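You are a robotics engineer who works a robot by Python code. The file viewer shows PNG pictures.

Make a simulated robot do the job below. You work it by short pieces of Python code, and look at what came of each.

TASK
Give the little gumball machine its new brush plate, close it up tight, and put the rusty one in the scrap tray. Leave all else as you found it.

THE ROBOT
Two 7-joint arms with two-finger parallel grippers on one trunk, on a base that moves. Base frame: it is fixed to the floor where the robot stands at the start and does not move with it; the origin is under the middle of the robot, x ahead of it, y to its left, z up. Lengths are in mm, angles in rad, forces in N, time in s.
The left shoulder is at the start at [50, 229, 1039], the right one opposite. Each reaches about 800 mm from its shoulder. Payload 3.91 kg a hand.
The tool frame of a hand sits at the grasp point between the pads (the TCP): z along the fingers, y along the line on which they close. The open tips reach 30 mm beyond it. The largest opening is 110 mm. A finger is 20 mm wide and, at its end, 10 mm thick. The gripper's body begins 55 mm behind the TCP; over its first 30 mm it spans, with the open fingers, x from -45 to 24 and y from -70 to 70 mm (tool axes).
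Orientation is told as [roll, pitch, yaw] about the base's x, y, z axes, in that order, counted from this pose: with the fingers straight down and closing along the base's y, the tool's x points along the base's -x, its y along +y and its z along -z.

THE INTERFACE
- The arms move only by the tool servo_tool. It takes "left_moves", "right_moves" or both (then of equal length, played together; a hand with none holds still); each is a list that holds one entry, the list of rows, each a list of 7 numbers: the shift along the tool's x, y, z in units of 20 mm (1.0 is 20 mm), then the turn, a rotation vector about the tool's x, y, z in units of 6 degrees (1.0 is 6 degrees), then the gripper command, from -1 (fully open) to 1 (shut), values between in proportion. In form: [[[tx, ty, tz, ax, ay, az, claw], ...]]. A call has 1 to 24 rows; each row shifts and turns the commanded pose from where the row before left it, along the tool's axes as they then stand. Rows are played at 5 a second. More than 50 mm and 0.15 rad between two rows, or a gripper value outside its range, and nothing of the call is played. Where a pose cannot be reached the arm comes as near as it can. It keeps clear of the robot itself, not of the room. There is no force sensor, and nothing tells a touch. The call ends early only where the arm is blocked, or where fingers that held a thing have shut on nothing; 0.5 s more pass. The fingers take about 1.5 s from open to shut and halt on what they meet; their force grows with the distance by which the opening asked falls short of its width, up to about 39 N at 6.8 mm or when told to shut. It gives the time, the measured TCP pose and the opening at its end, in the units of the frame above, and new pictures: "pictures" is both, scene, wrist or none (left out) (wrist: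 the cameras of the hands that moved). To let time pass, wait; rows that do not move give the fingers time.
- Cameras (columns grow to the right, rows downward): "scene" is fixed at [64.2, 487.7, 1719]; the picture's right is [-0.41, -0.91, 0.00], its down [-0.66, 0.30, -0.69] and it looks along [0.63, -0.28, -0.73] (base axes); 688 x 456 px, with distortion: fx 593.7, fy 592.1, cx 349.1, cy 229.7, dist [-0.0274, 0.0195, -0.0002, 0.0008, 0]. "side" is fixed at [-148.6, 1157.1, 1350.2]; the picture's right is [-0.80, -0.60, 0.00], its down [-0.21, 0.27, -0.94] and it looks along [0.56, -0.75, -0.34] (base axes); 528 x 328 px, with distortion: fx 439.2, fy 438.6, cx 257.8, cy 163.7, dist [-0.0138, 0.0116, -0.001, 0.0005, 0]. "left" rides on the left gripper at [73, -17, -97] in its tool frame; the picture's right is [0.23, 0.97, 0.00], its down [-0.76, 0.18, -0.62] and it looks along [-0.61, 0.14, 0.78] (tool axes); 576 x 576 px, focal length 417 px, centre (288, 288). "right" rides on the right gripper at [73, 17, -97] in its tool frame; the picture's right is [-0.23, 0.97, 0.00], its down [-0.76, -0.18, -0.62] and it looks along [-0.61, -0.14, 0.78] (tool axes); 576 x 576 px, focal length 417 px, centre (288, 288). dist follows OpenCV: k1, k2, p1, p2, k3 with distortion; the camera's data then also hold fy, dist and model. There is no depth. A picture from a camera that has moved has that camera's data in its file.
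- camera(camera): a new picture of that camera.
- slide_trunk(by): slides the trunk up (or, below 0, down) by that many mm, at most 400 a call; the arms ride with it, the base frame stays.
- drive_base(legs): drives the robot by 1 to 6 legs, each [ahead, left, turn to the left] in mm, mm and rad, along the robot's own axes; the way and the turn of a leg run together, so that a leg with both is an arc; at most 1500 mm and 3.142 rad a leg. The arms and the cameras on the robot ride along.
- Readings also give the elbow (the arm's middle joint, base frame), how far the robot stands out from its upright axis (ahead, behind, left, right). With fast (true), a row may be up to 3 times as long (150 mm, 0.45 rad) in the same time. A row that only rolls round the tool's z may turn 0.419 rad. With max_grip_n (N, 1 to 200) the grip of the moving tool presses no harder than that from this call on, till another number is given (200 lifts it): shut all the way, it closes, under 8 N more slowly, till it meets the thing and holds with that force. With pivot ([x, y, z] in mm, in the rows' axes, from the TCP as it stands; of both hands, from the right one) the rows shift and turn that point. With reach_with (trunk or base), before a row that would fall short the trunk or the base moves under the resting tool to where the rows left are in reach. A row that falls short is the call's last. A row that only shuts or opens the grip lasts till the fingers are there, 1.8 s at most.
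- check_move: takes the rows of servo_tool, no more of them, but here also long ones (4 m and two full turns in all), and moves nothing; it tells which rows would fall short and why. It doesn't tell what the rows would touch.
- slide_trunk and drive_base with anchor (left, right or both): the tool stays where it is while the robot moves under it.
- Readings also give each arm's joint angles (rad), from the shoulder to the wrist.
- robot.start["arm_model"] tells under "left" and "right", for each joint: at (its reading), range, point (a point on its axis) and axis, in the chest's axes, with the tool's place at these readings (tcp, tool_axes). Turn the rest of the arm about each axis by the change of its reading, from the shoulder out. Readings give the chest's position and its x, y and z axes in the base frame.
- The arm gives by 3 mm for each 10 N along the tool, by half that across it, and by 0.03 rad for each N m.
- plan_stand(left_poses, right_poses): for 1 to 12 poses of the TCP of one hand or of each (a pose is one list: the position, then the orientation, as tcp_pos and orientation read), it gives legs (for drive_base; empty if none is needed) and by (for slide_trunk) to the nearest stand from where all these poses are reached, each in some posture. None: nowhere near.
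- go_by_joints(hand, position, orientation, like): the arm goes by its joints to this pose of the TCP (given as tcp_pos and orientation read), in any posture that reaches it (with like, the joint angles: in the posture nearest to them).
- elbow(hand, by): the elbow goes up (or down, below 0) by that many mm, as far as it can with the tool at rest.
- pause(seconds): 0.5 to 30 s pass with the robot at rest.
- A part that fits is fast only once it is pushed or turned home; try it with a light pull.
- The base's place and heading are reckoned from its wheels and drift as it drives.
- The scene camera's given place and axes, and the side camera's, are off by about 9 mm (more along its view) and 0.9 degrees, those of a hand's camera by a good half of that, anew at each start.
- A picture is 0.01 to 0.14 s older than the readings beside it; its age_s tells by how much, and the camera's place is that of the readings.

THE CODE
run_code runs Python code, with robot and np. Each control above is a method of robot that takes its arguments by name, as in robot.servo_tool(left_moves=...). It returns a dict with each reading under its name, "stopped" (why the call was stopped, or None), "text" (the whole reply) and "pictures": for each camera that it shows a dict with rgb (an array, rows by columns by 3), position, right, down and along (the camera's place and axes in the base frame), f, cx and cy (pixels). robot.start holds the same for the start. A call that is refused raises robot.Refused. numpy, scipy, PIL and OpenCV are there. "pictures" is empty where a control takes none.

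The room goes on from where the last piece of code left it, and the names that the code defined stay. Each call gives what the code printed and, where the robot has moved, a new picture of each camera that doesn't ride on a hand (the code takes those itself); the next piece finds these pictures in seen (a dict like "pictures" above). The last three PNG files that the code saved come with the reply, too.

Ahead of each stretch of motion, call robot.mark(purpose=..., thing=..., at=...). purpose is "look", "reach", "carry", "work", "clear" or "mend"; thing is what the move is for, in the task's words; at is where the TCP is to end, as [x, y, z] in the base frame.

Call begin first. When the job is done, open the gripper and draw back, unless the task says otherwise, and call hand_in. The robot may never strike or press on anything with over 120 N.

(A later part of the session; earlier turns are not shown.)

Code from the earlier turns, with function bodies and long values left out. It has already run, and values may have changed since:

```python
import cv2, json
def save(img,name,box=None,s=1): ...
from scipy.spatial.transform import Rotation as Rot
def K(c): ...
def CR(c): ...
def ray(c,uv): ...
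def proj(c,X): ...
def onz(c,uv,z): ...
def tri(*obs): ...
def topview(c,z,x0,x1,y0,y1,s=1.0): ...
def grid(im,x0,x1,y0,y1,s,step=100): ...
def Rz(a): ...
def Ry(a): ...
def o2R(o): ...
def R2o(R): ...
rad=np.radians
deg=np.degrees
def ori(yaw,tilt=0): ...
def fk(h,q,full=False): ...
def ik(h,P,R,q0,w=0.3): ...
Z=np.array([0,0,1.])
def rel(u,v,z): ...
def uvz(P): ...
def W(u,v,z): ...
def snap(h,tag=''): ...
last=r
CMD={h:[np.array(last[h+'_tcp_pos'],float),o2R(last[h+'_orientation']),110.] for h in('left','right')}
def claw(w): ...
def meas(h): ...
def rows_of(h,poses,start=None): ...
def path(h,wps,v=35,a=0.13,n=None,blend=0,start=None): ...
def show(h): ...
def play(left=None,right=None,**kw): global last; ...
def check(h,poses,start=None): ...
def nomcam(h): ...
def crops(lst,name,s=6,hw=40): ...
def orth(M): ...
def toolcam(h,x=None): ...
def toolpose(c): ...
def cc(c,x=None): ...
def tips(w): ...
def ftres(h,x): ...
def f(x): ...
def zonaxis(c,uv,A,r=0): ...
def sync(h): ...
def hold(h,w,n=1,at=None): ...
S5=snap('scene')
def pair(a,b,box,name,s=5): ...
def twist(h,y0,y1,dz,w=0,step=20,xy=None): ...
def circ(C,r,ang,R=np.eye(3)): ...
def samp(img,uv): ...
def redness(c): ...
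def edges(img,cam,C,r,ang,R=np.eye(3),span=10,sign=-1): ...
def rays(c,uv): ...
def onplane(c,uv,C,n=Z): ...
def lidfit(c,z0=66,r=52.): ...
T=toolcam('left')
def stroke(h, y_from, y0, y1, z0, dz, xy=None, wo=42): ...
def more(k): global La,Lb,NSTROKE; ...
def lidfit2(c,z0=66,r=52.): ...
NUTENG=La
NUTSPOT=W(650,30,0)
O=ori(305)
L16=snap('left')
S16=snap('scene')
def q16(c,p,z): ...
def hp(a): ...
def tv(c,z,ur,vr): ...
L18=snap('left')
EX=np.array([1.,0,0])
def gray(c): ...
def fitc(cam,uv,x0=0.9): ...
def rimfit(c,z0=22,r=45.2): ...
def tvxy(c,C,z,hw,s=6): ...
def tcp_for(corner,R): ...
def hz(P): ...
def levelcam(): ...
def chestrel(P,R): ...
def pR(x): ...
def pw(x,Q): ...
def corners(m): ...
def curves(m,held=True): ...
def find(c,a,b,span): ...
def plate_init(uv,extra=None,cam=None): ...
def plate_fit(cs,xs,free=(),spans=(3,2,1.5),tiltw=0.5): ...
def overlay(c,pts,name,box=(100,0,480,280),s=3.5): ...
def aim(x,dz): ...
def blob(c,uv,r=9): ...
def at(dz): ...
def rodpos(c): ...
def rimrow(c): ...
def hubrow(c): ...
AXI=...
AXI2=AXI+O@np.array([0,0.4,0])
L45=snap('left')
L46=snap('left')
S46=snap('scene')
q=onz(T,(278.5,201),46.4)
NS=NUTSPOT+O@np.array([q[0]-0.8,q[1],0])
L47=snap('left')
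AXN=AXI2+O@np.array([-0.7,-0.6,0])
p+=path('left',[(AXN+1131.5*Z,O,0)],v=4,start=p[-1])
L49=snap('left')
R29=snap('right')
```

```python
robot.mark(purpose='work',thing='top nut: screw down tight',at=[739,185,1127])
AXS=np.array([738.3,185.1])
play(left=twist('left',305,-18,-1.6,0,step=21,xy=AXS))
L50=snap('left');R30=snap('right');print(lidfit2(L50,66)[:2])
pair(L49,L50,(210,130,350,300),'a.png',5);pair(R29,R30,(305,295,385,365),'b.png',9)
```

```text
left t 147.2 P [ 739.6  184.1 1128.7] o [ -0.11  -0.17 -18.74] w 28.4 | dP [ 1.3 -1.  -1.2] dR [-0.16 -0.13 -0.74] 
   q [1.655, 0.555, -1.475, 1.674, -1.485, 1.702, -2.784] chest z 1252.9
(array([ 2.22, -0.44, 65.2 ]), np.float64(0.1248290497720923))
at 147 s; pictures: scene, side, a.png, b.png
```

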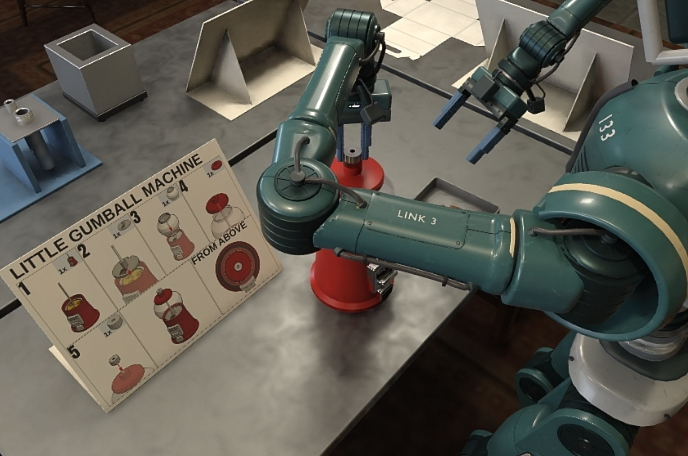

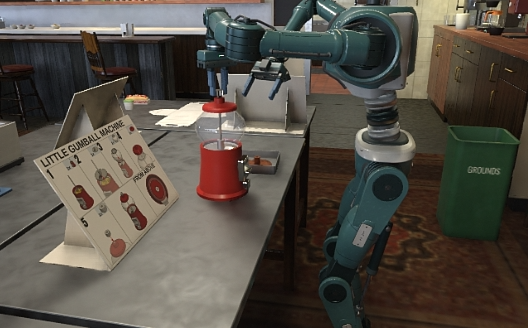

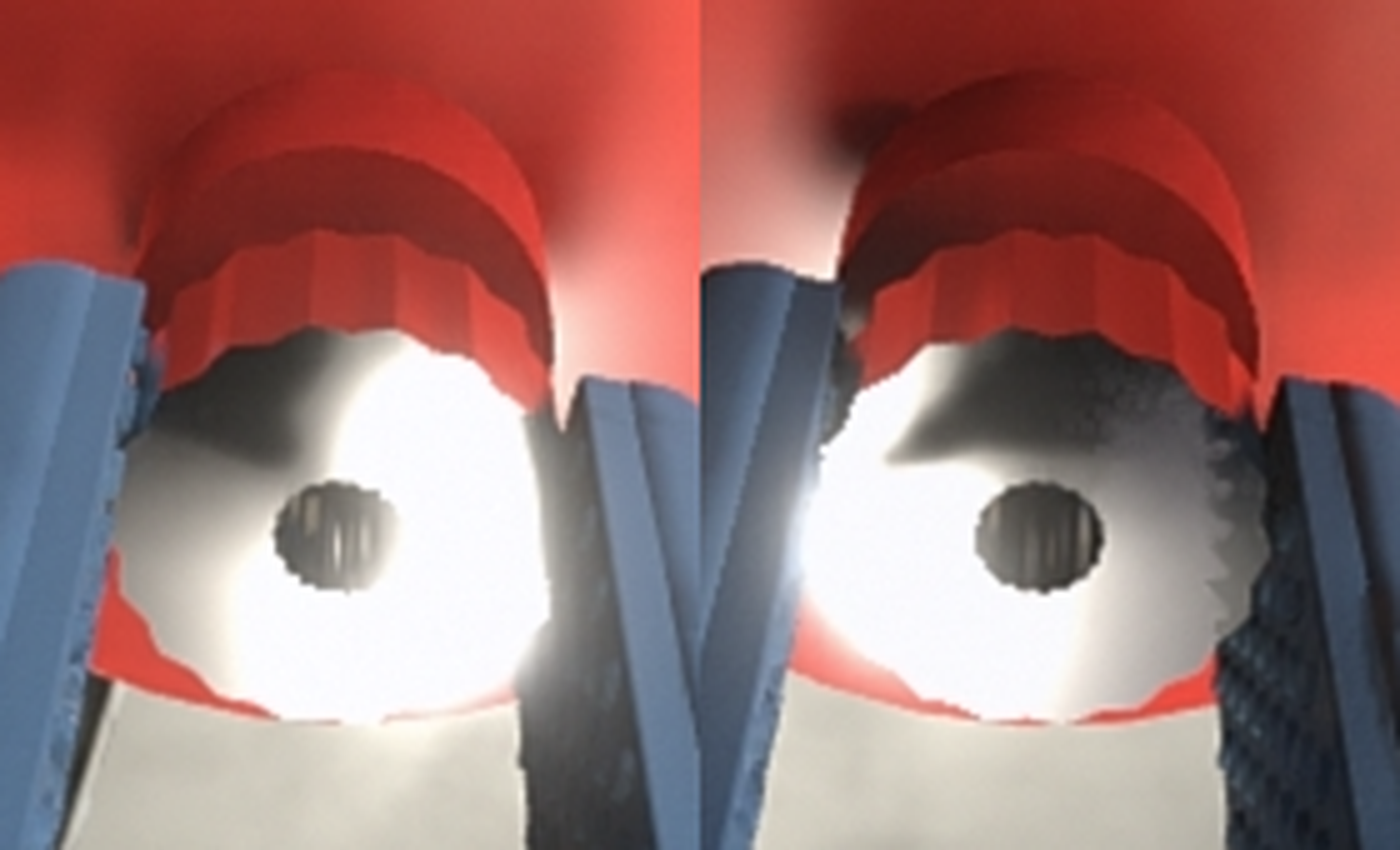

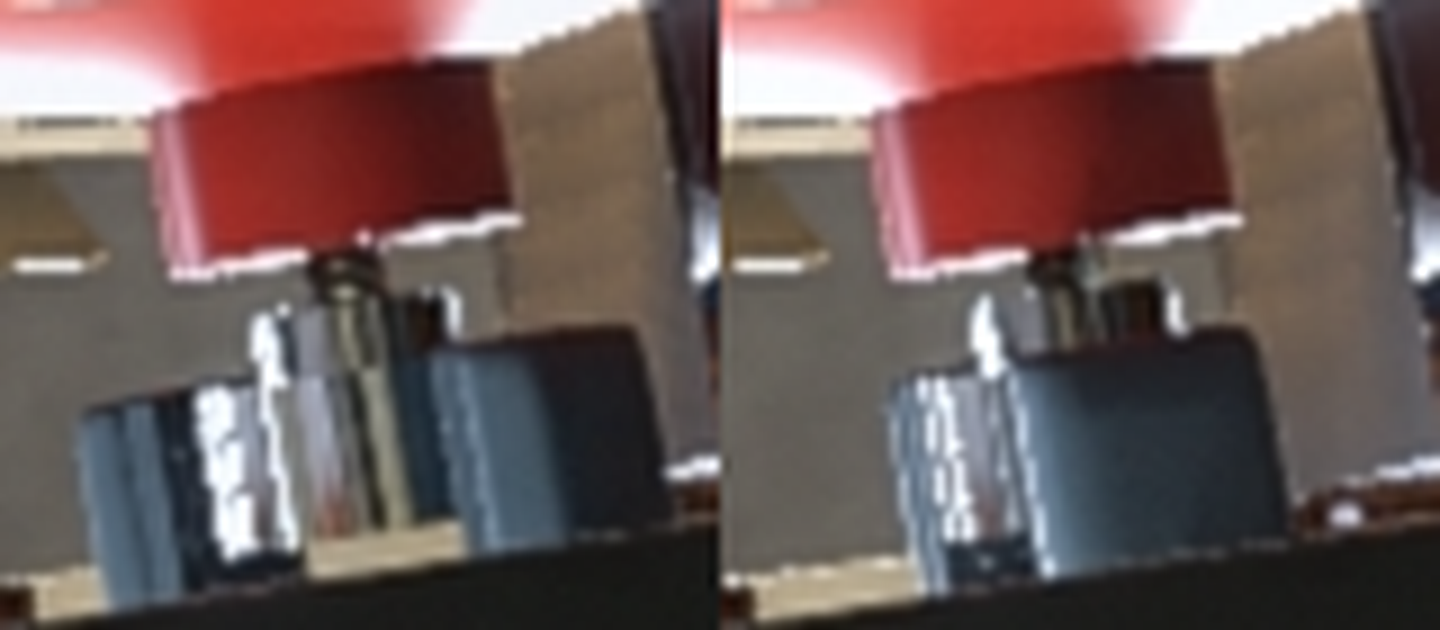

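```python
RS=[]
for z0 in(1131.0,1130.0):
    La,Lb=stroke('left',-18,305,-18,z0,-1.4)
    if Lb is None: break
    Ca=lidfit2(La,65)[0];Cb=lidfit2(Lb,64)[0];print(Ca,Cb);RS.append(snap('right'))
    if not 0.6<Ca[2]-Cb[2]<1.8: break
pair(La,Lb,(210,130,350,300),'a.png',5);pair(RS[0],RS[-1],(305,295,385,365),'b.png',9)
s_=snap('scene');pair(S5,s_,(300,140,410,320),'c.png')
```

```text
left t 151.9 P [ 739.2  186.3 1129.6] o [ -0.06  -0.06 -55.29] w 28.4 | dP [ 0.9  1.2 -1.4] dR [-0.08  0.01 -0.29] 
   q [1.866, 0.55, -1.749, 1.674, -1.321, 1.525, 2.831] chest z 1251.0
left t 155.7 P [ 739.2  185.8 1128.3] o [ -0.06   0.17 -18.51] w 28.4 | dP [ 0.9  0.7 -1.3] dR [-0.    0.18 -0.51] 
   q [1.655, 0.555, -1.473, 1.674, -1.484, 1.707, -2.777] chest z 1251.3
[ 0.21 -0.53 65.41] [ 0.25 -0.42 64.06]
left t 160.5 P [ 740.4  184.3 1127.1] o [ -0.4    0.06 -55.29] w 28.4 | dP [ 2.1 -0.8 -2.9] dR [-0.18  0.36 -0.29] 
   q [1.854, 0.548, -1.742, 1.67, -1.326, 1.531, 2.831] chest z 1253.0
left t 164.3 P [ 739.8  184.9 1127.9] o [ -0.06   0.   -18.33] w 28.6 | dP [ 1.5 -0.2 -0.7] dR [-0.05  0.02 -0.33] 
   q [1.649, 0.559, -1.475, 1.679, -1.489, 1.698, -2.777] chest z 1253.3
[ 0.34 -0.22 63.63] [ 0.57 -0.35 62.38]
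at 164 s; pictures: scene, side, a.png, b.png, c.png
```

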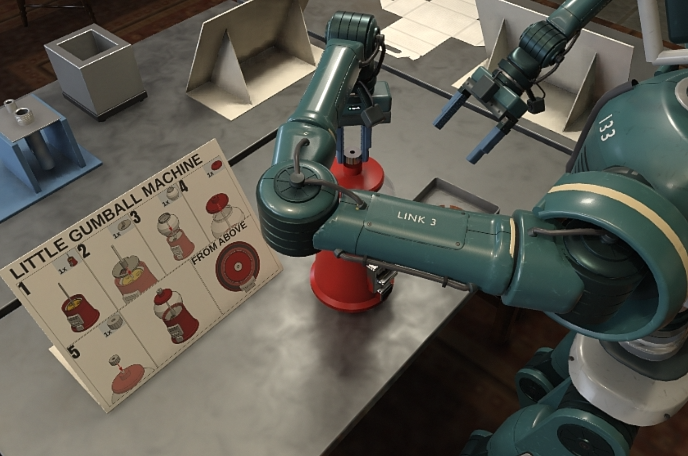

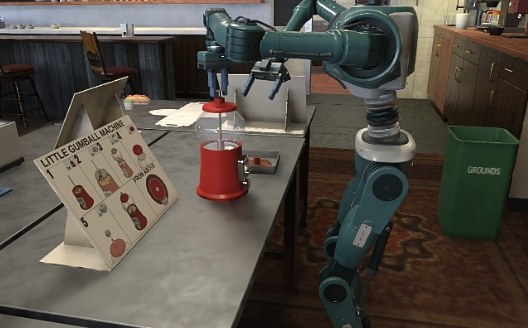

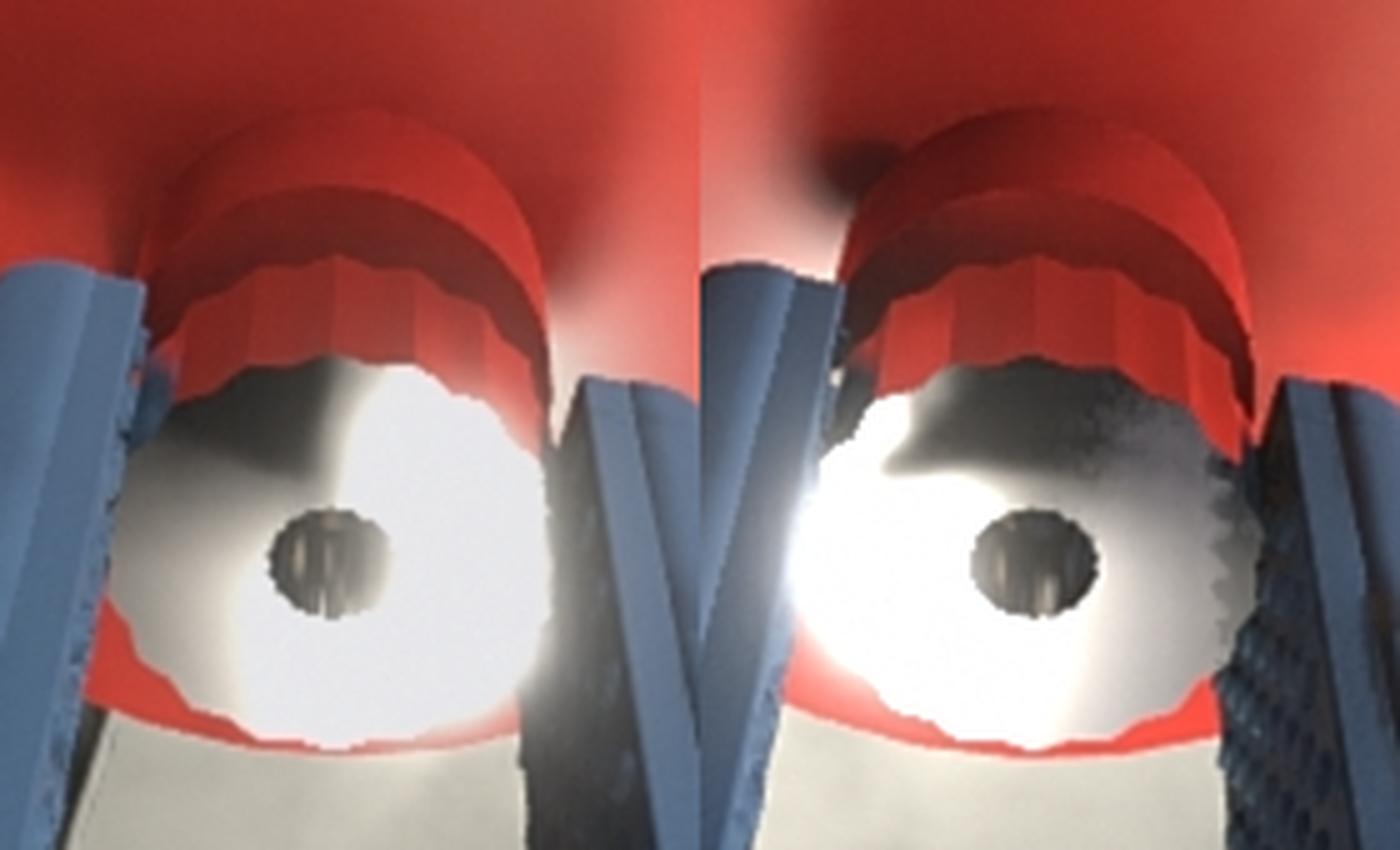

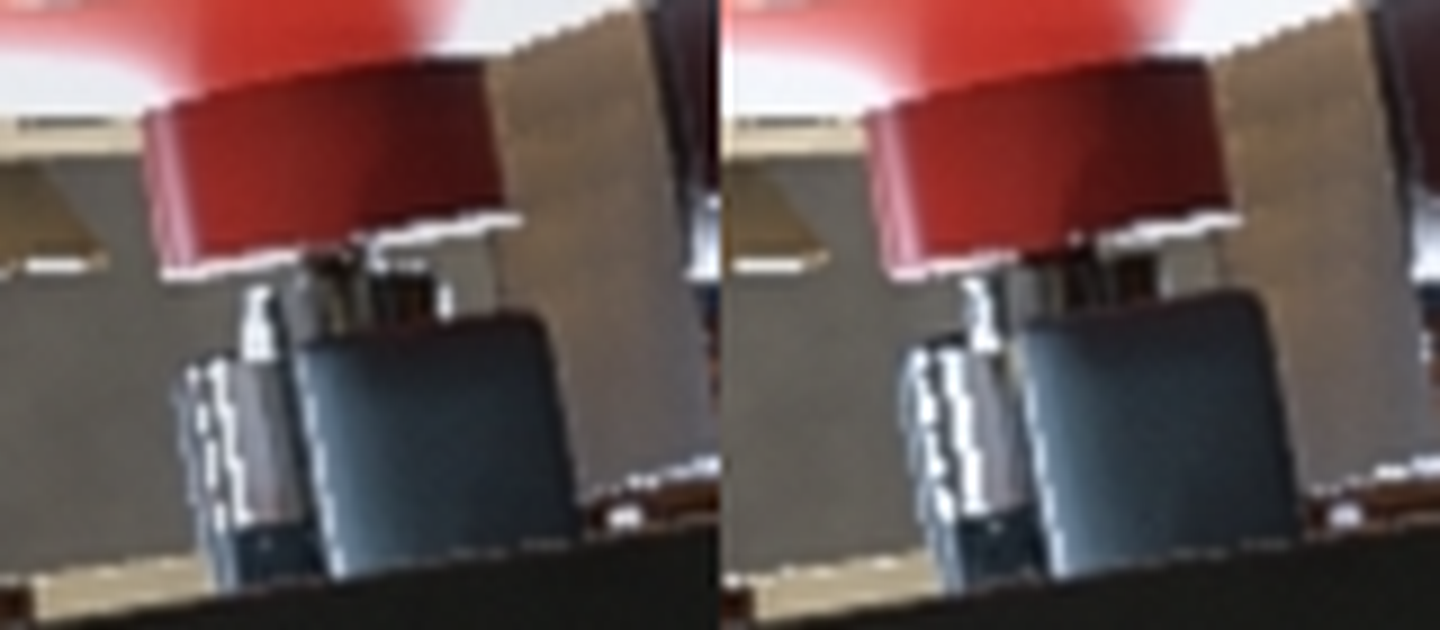

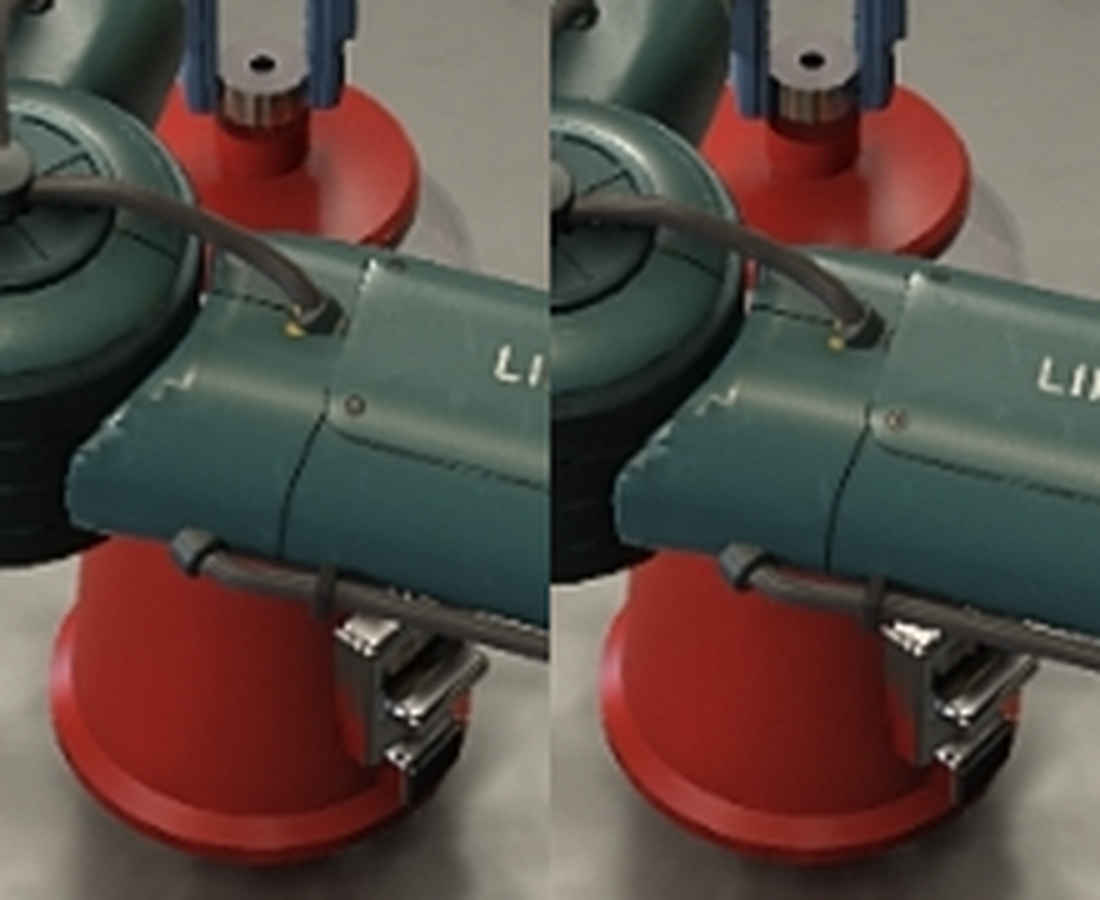

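```python
def shift(a,b,box):
    A=gray(a)[box[1]:box[3],box[0]:box[2]].astype(np.float32);Bq=gray(b)[box[1]-14:box[3]+14,box[0]-14:box[2]+14].astype(np.float32)
    m=cv2.matchTemplate(Bq,A,cv2.TM_CCOEFF_NORMED);i,j=np.unravel_index(m[1:-1,1:-1].argmax(),(27,27));i+=1;j+=1
    s=lambda l,c,r:0.5*(l-r)/(l-2*c+r)
    return np.array([j-14+s(*m[i,j-1:j+2]),i-14+s(*m[i-1:i+2,j]),m.max()])
YAW=-18;TOT=969;HIST=[]
def tstep(d,step=12):
    global YAW,TOT
    ok=play(left=twist('left',YAW,YAW-d,-d*1.3/360,0,step=step));YAW-=d;TOT+=d
    l=snap('left');r=snap('right');s_=snap('scene');HIST.append((l,r,s_))
    lag=deg(Rot.from_matrix(meas('left')[1]@CMD['left'][1].T).as_rotvec())[2]+0.35
    m=shift(S5,s_,(366,270,398,300));print('TOT',TOT,'lag',round(lag,2),'mech',m,'lid',lidfit2(l,62)[0],'w',last['left_width'])
    return ok and lag<0.45 and np.hypot(*m[:2])<0.5
def regrip(z0):
    global YAW
    p=hold('left',42,1)+twist('left',YAW,305,z0-CMD['left'][0][2],42,step=23,xy=[738.3,184.8]);p+=hold('left',0,1,p[-1]);play(left=p);YAW=305
    return snap('left')
La=regrip(1129.3);print(lidfit2(La,63)[0])
if tstep(233,21):
    for d in(30,30,30):
        if not tstep(d,15): break
pair(La,HIST[-1][0],(210,130,350,300),'a.png',5);pair(RS[-1],HIST[-1][1],(305,295,385,365),'b.png',9);pair(S5,HIST[-1][2],(300,140,410,320),'c.png')
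```

```text
left t 169.0 P [ 739.9  184.5 1127.8] o [ -0.34  -0.06 -55.18] w 28.7 | dP [ 1.6 -0.3 -1.5] dR [-0.24  0.25 -0.18] 
   q [1.852, 0.55, -1.738, 1.672, -1.33, 1.529, 2.834] chest z 1251.6
[ 0.79 -0.31 62.62]
left t 172.0 P [ 738.3  185.1 1126.6] o [ 0.17 -0.11 71.73] w 28.6 | dP [ 0.    0.3  -1.86] dR [ 0.16  0.13 -0.27] 
   q [1.689, 0.56, -1.525, 1.676, -1.459, 1.67, -1.208] chest z 1251.3
TOT 1202 lag 0.08 mech [0.02 0.   0.99] lid [ 0.78  0.03 61.7 ] w 28.6
left t 173.1 P [ 738.6  184.9 1126.5] o [ 0.17  0.06 41.54] w 28.6 | dP [ 0.3   0.1  -1.85] dR [ 0.09  0.16 -0.46] 
   q [1.676, 0.559, -1.513, 1.676, -1.47, 1.676, -1.735] chest z 1252.8
TOT 1232 lag -0.11 mech [0.02 0.   0.99] lid [ 0.86 -0.09 61.39] w 28.6
left t 174.1 P [ 738.8  184.6 1126.4] o [ 0.    0.23 11.97] w 28.6 | dP [ 0.5  -0.2  -1.84] dR [-0.05  0.22 -0.03] 
   q [1.66, 0.559, -1.491, 1.676, -1.482, 1.691, -2.248] chest z 1252.8
TOT 1262 lag 0.32 mech [0.01 0.02 0.99] lid [ 0.81 -0.22 61.37] w 28.6
left t 175.3 P [ 738.6  184.5 1126.1] o [ -0.06   0.11 -18.45] w 28.6 | dP [ 0.3  -0.3  -2.03] dR [-0.02  0.13 -0.45] 
   q [1.658, 0.557, -1.489, 1.676, -1.484, 1.693, -2.777] chest z 1252.5
TOT 1292 lag -0.1 mech [0.01 0.03 0.99] lid [ 0.79 -0.42 61.23] w 28.6
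at 175 s; pictures: scene, side, a.png, b.png, c.png
```

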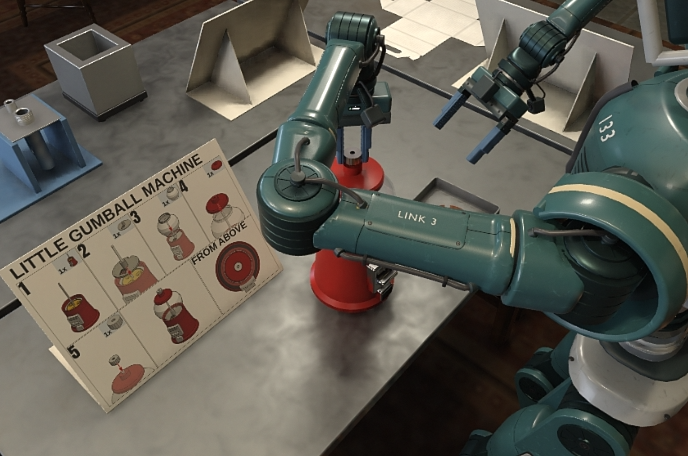

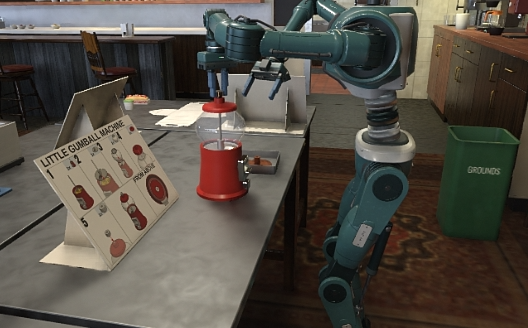

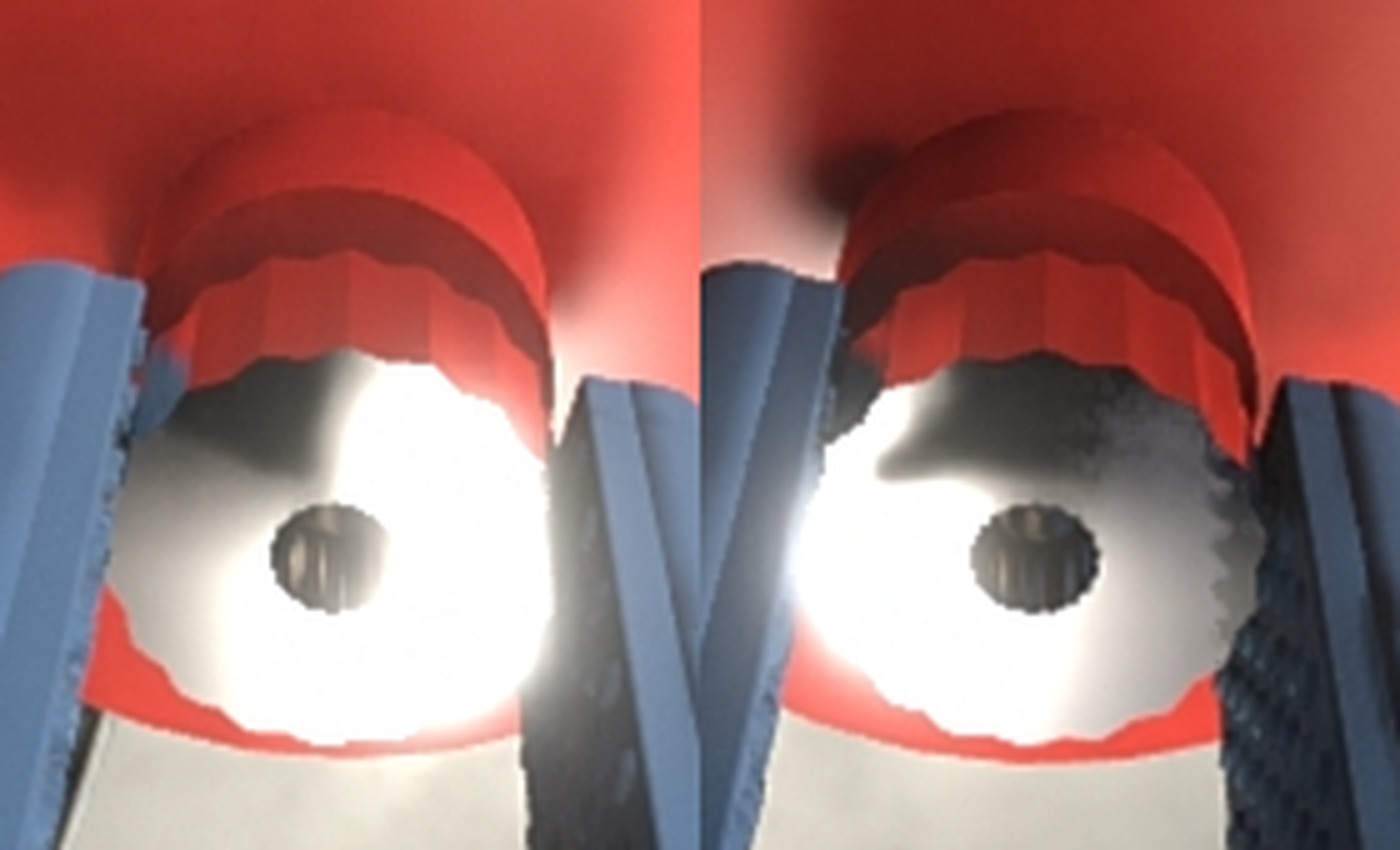

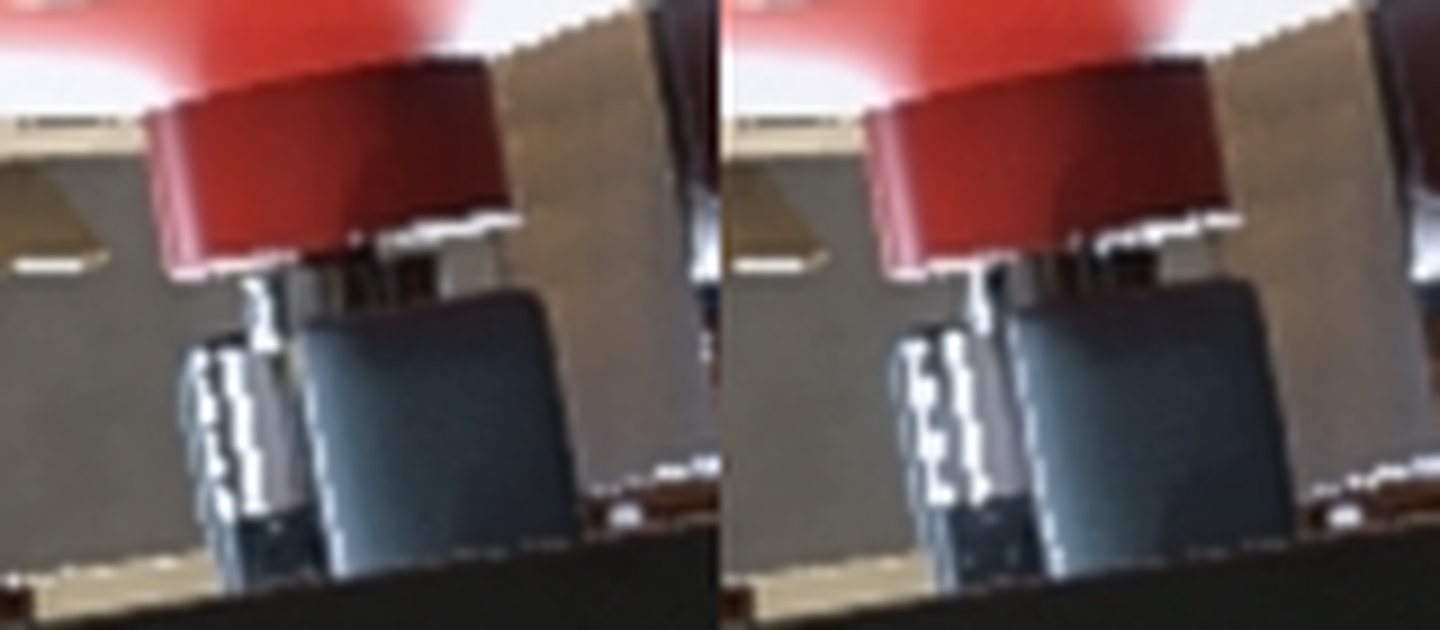

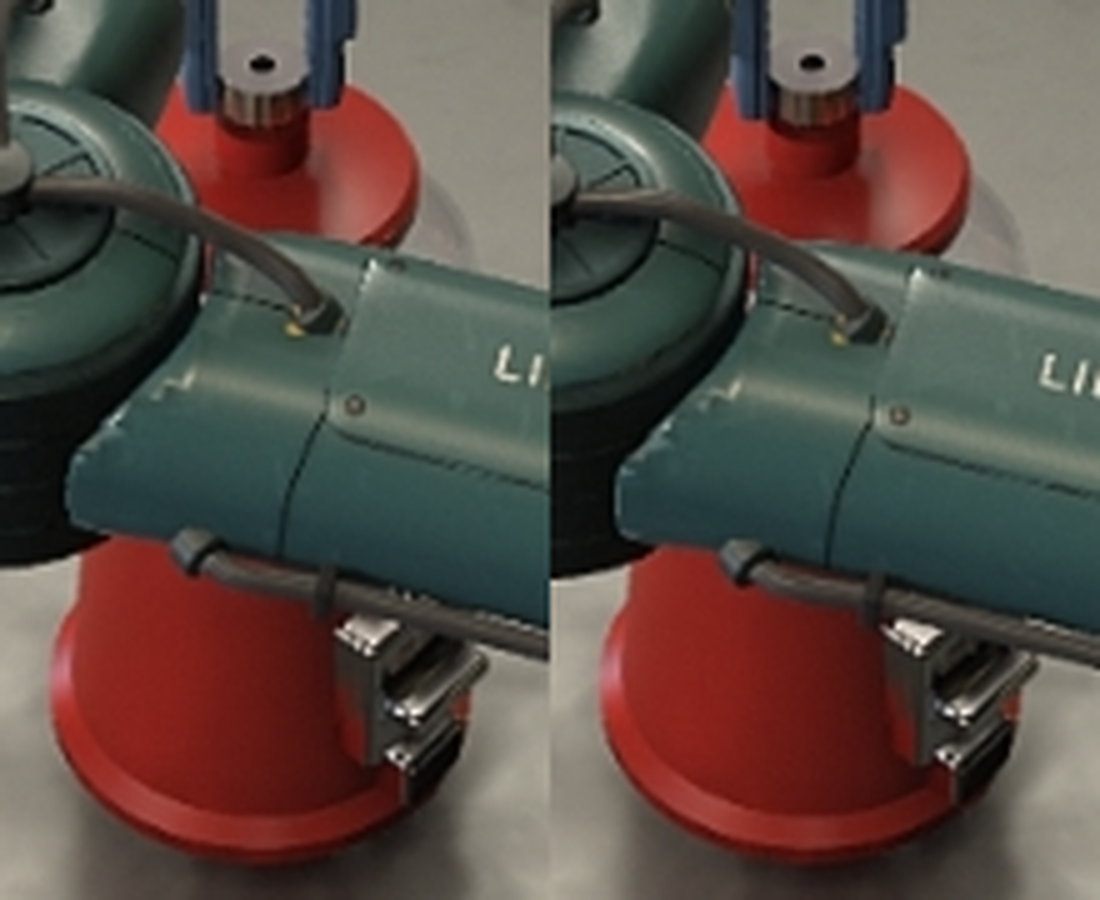

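```python
La=regrip(1129.3);print(lidfit2(La,63)[0])
def knurl(c):
    # phase of the lobes along the nut's near top edge, in degrees
    hc=np.array(HC);C=onplane(T,[hc],[0.7,0,0],EX)[0];ang=np.arange(-45,45,1.)
    e,g=edges(redness(c),T,C,14.6,ang,span=4,sign=1);r=np.linalg.norm(onplane(T,e,C)-C,axis=1);r=r-np.polyval(np.polyfit(ang,r,2),ang)
    return deg(np.angle((r*np.exp(1j*16*rad(ang))).sum()))/16
HC=(277,240.5);k0=knurl(La);print('k0',k0)
for d in(70,30,20,20,20,20,20):
    ok=tstep(d,18 if d>30 else 10);dk=(knurl(HIST[-1][0])-k0+11.25)%22.5-11.25;print('slip',round(dk,2))
    if not ok or abs(dk)>1.3: break
pair(La,HIST[-1][0],(210,130,350,300),'a.png',5);pair(RS[-1],HIST[-1][1],(305,295,385,365),'b.png',9);pair(S5,HIST[-1][2],(300,140,410,320),'c.png')
```

```text
left t 179.8 P [ 739.2  183.5 1128. ] o [ -0.29   0.   -54.89] w 29.0 | dP [ 0.9 -1.3 -1.3] dR [-0.16  0.23  0.11] 
   q [1.848, 0.55, -1.733, 1.672, -1.333, 1.534, 2.84] chest z 1250.9
[ 0.64 -0.27 62.49]
k0 -8.110635309334494
left t 181.2 P [ 737.8  184.7 1126.3] o [  -0.29   -0.17 -125.31] w 29.0 | dP [-0.5  -0.1  -2.75] dR [ 0.02  0.33 -0.31] 
   q [1.792, 0.555, -1.663, 1.674, -1.379, 1.581, 1.623] chest z 1253.2
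TOT 1362 lag 0.04 mech [0. 0. 1.] lid [ 0.41 -0.23 62.25] w 29.0
slip 0.94
left t 182.4 P [ 737.6  184.9 1126.2] o [  -0.23   -0.17 -155.1 ] w 29.0 | dP [-0.7   0.1  -2.74] dR [ 0.14  0.25 -0.1 ] 
   q [1.766, 0.559, -1.63, 1.677, -1.4, 1.602, 1.11] chest z 1253.2
TOT 1392 lag 0.25 mech [0.   0.01 1.  ] lid [ 0.22 -0.02 61.52] w 29.0
slip 1.12
left t 183.4 P [ 737.5  185.1 1126.2] o [  -0.23   -0.17 -175.15] w 29.0 | dP [-0.8   0.3  -2.67] dR [ 0.21  0.19 -0.15] 
   q [1.751, 0.559, -1.607, 1.677, -1.414, 1.618, 0.761] chest z 1253.2
TOT 1412 lag 0.2 mech [0.   0.01 1.  ] lid [ 0.19  0.12 61.69] w 29.0
slip 1.36
at 183 s; pictures: scene, side, a.png, b.png, c.png
```

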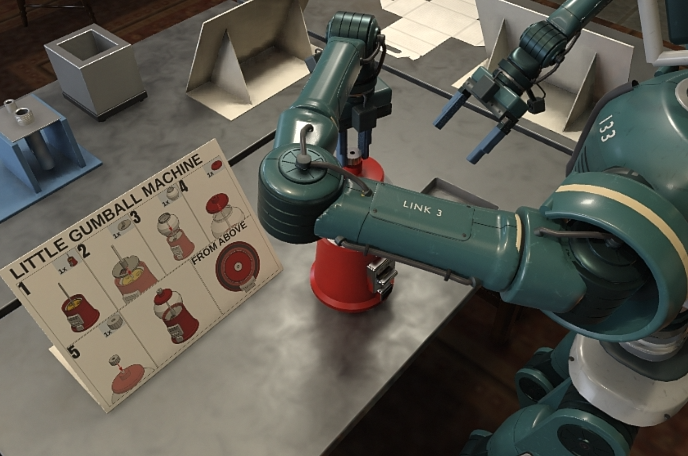

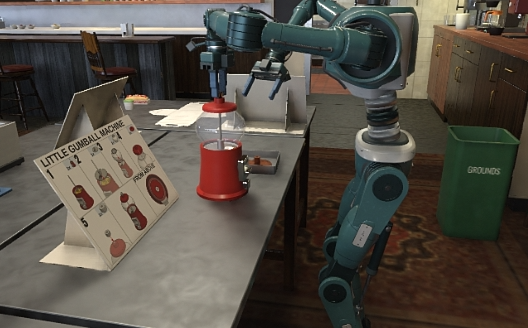

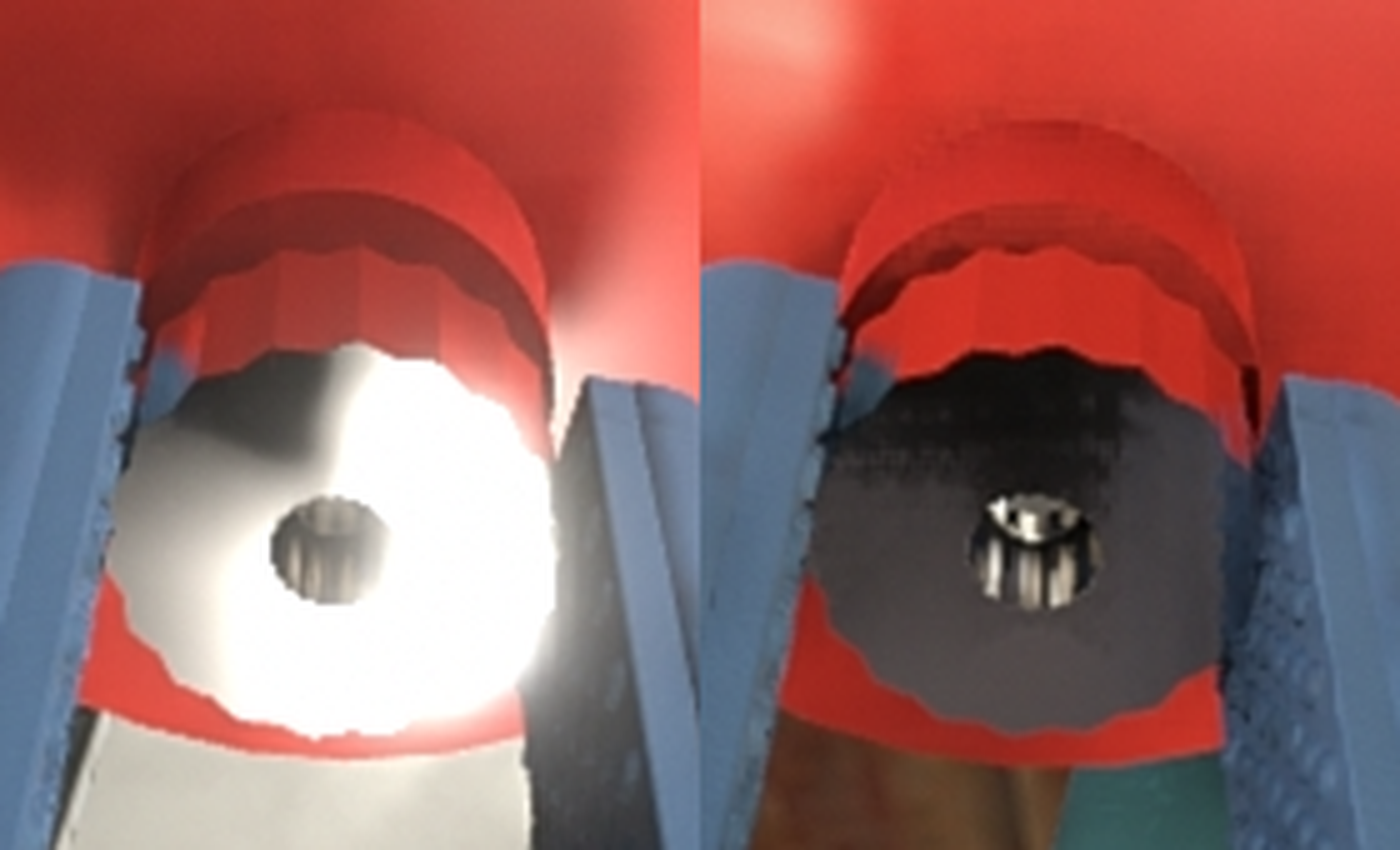

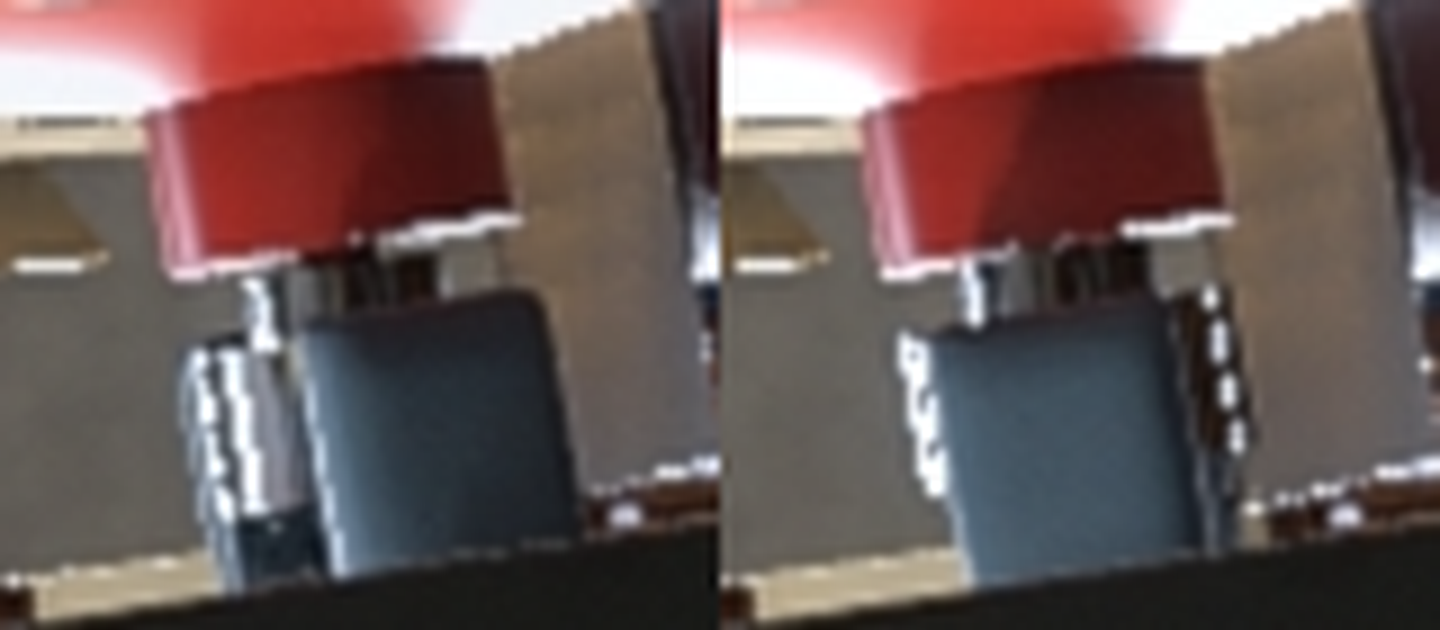

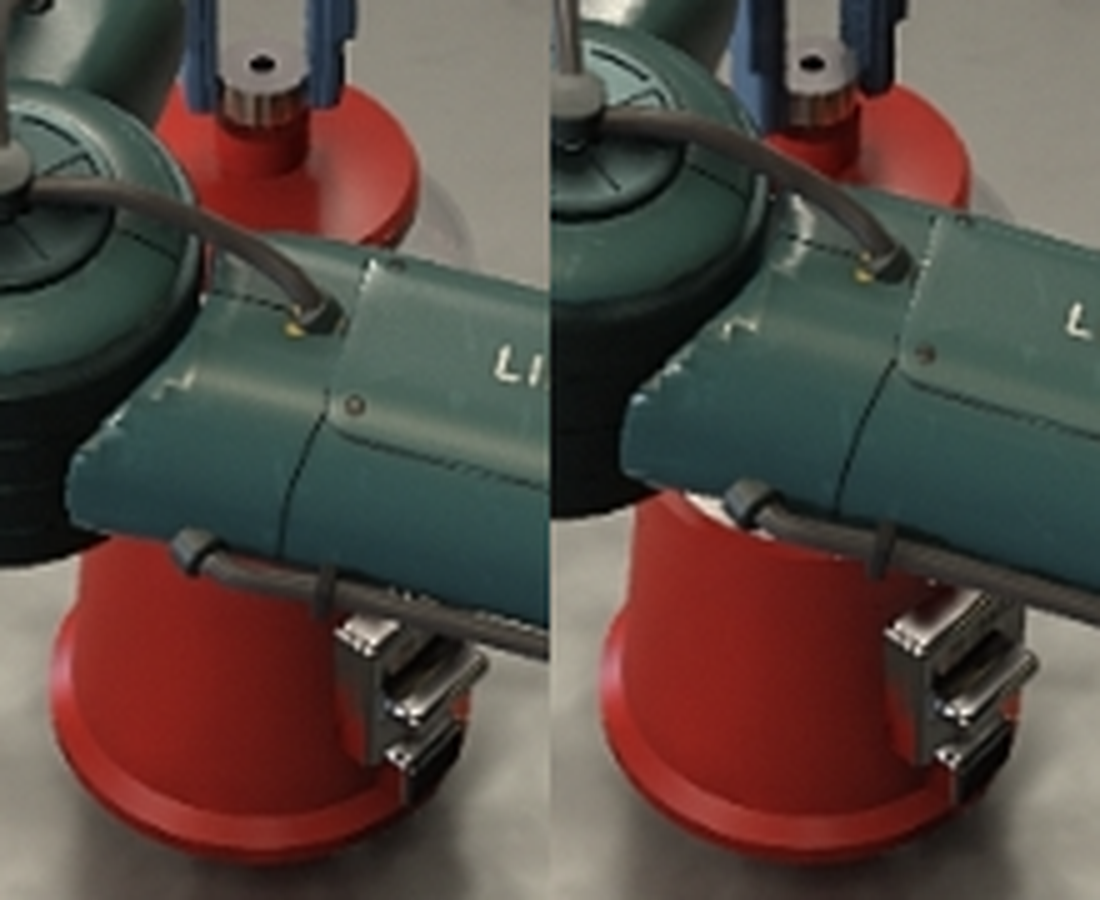

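```python
Lp=HIST[-1][0]
for d in(18,16,16,16,16,16):
    k0=knurl(HIST[-1][0])
    ok=tstep(d,8);dk=(knurl(HIST[-1][0])-k0+11.25)%22.5-11.25;print('slip',round(dk,2))
    if not ok or abs(dk)>1.3: break
pair(Lp,HIST[-1][0],(210,130,350,300),'a.png',5);pair(RS[-1],HIST[-1][1],(305,295,385,365),'b.png',9);pair(S5,HIST[-1][2],(300,140,410,320),'c.png')
```

```text
left t 184.4 P [ 739.2  184.4 1126.2] o [  0.    -0.29 167.07] w 29.0 | dP [ 0.9 -0.4 -2.6] dR [0.06 0.28 0.07] 
   q [1.737, 0.559, -1.59, 1.677, -1.422, 1.63, 0.452] chest z 1253.2
TOT 1430 lag 0.42 mech [0.01 0.   1.  ] lid [ 0.23  0.19 61.57] w 29.0
slip -1.59
at 184 s; pictures: scene, side, a.png, b.png, c.png
```

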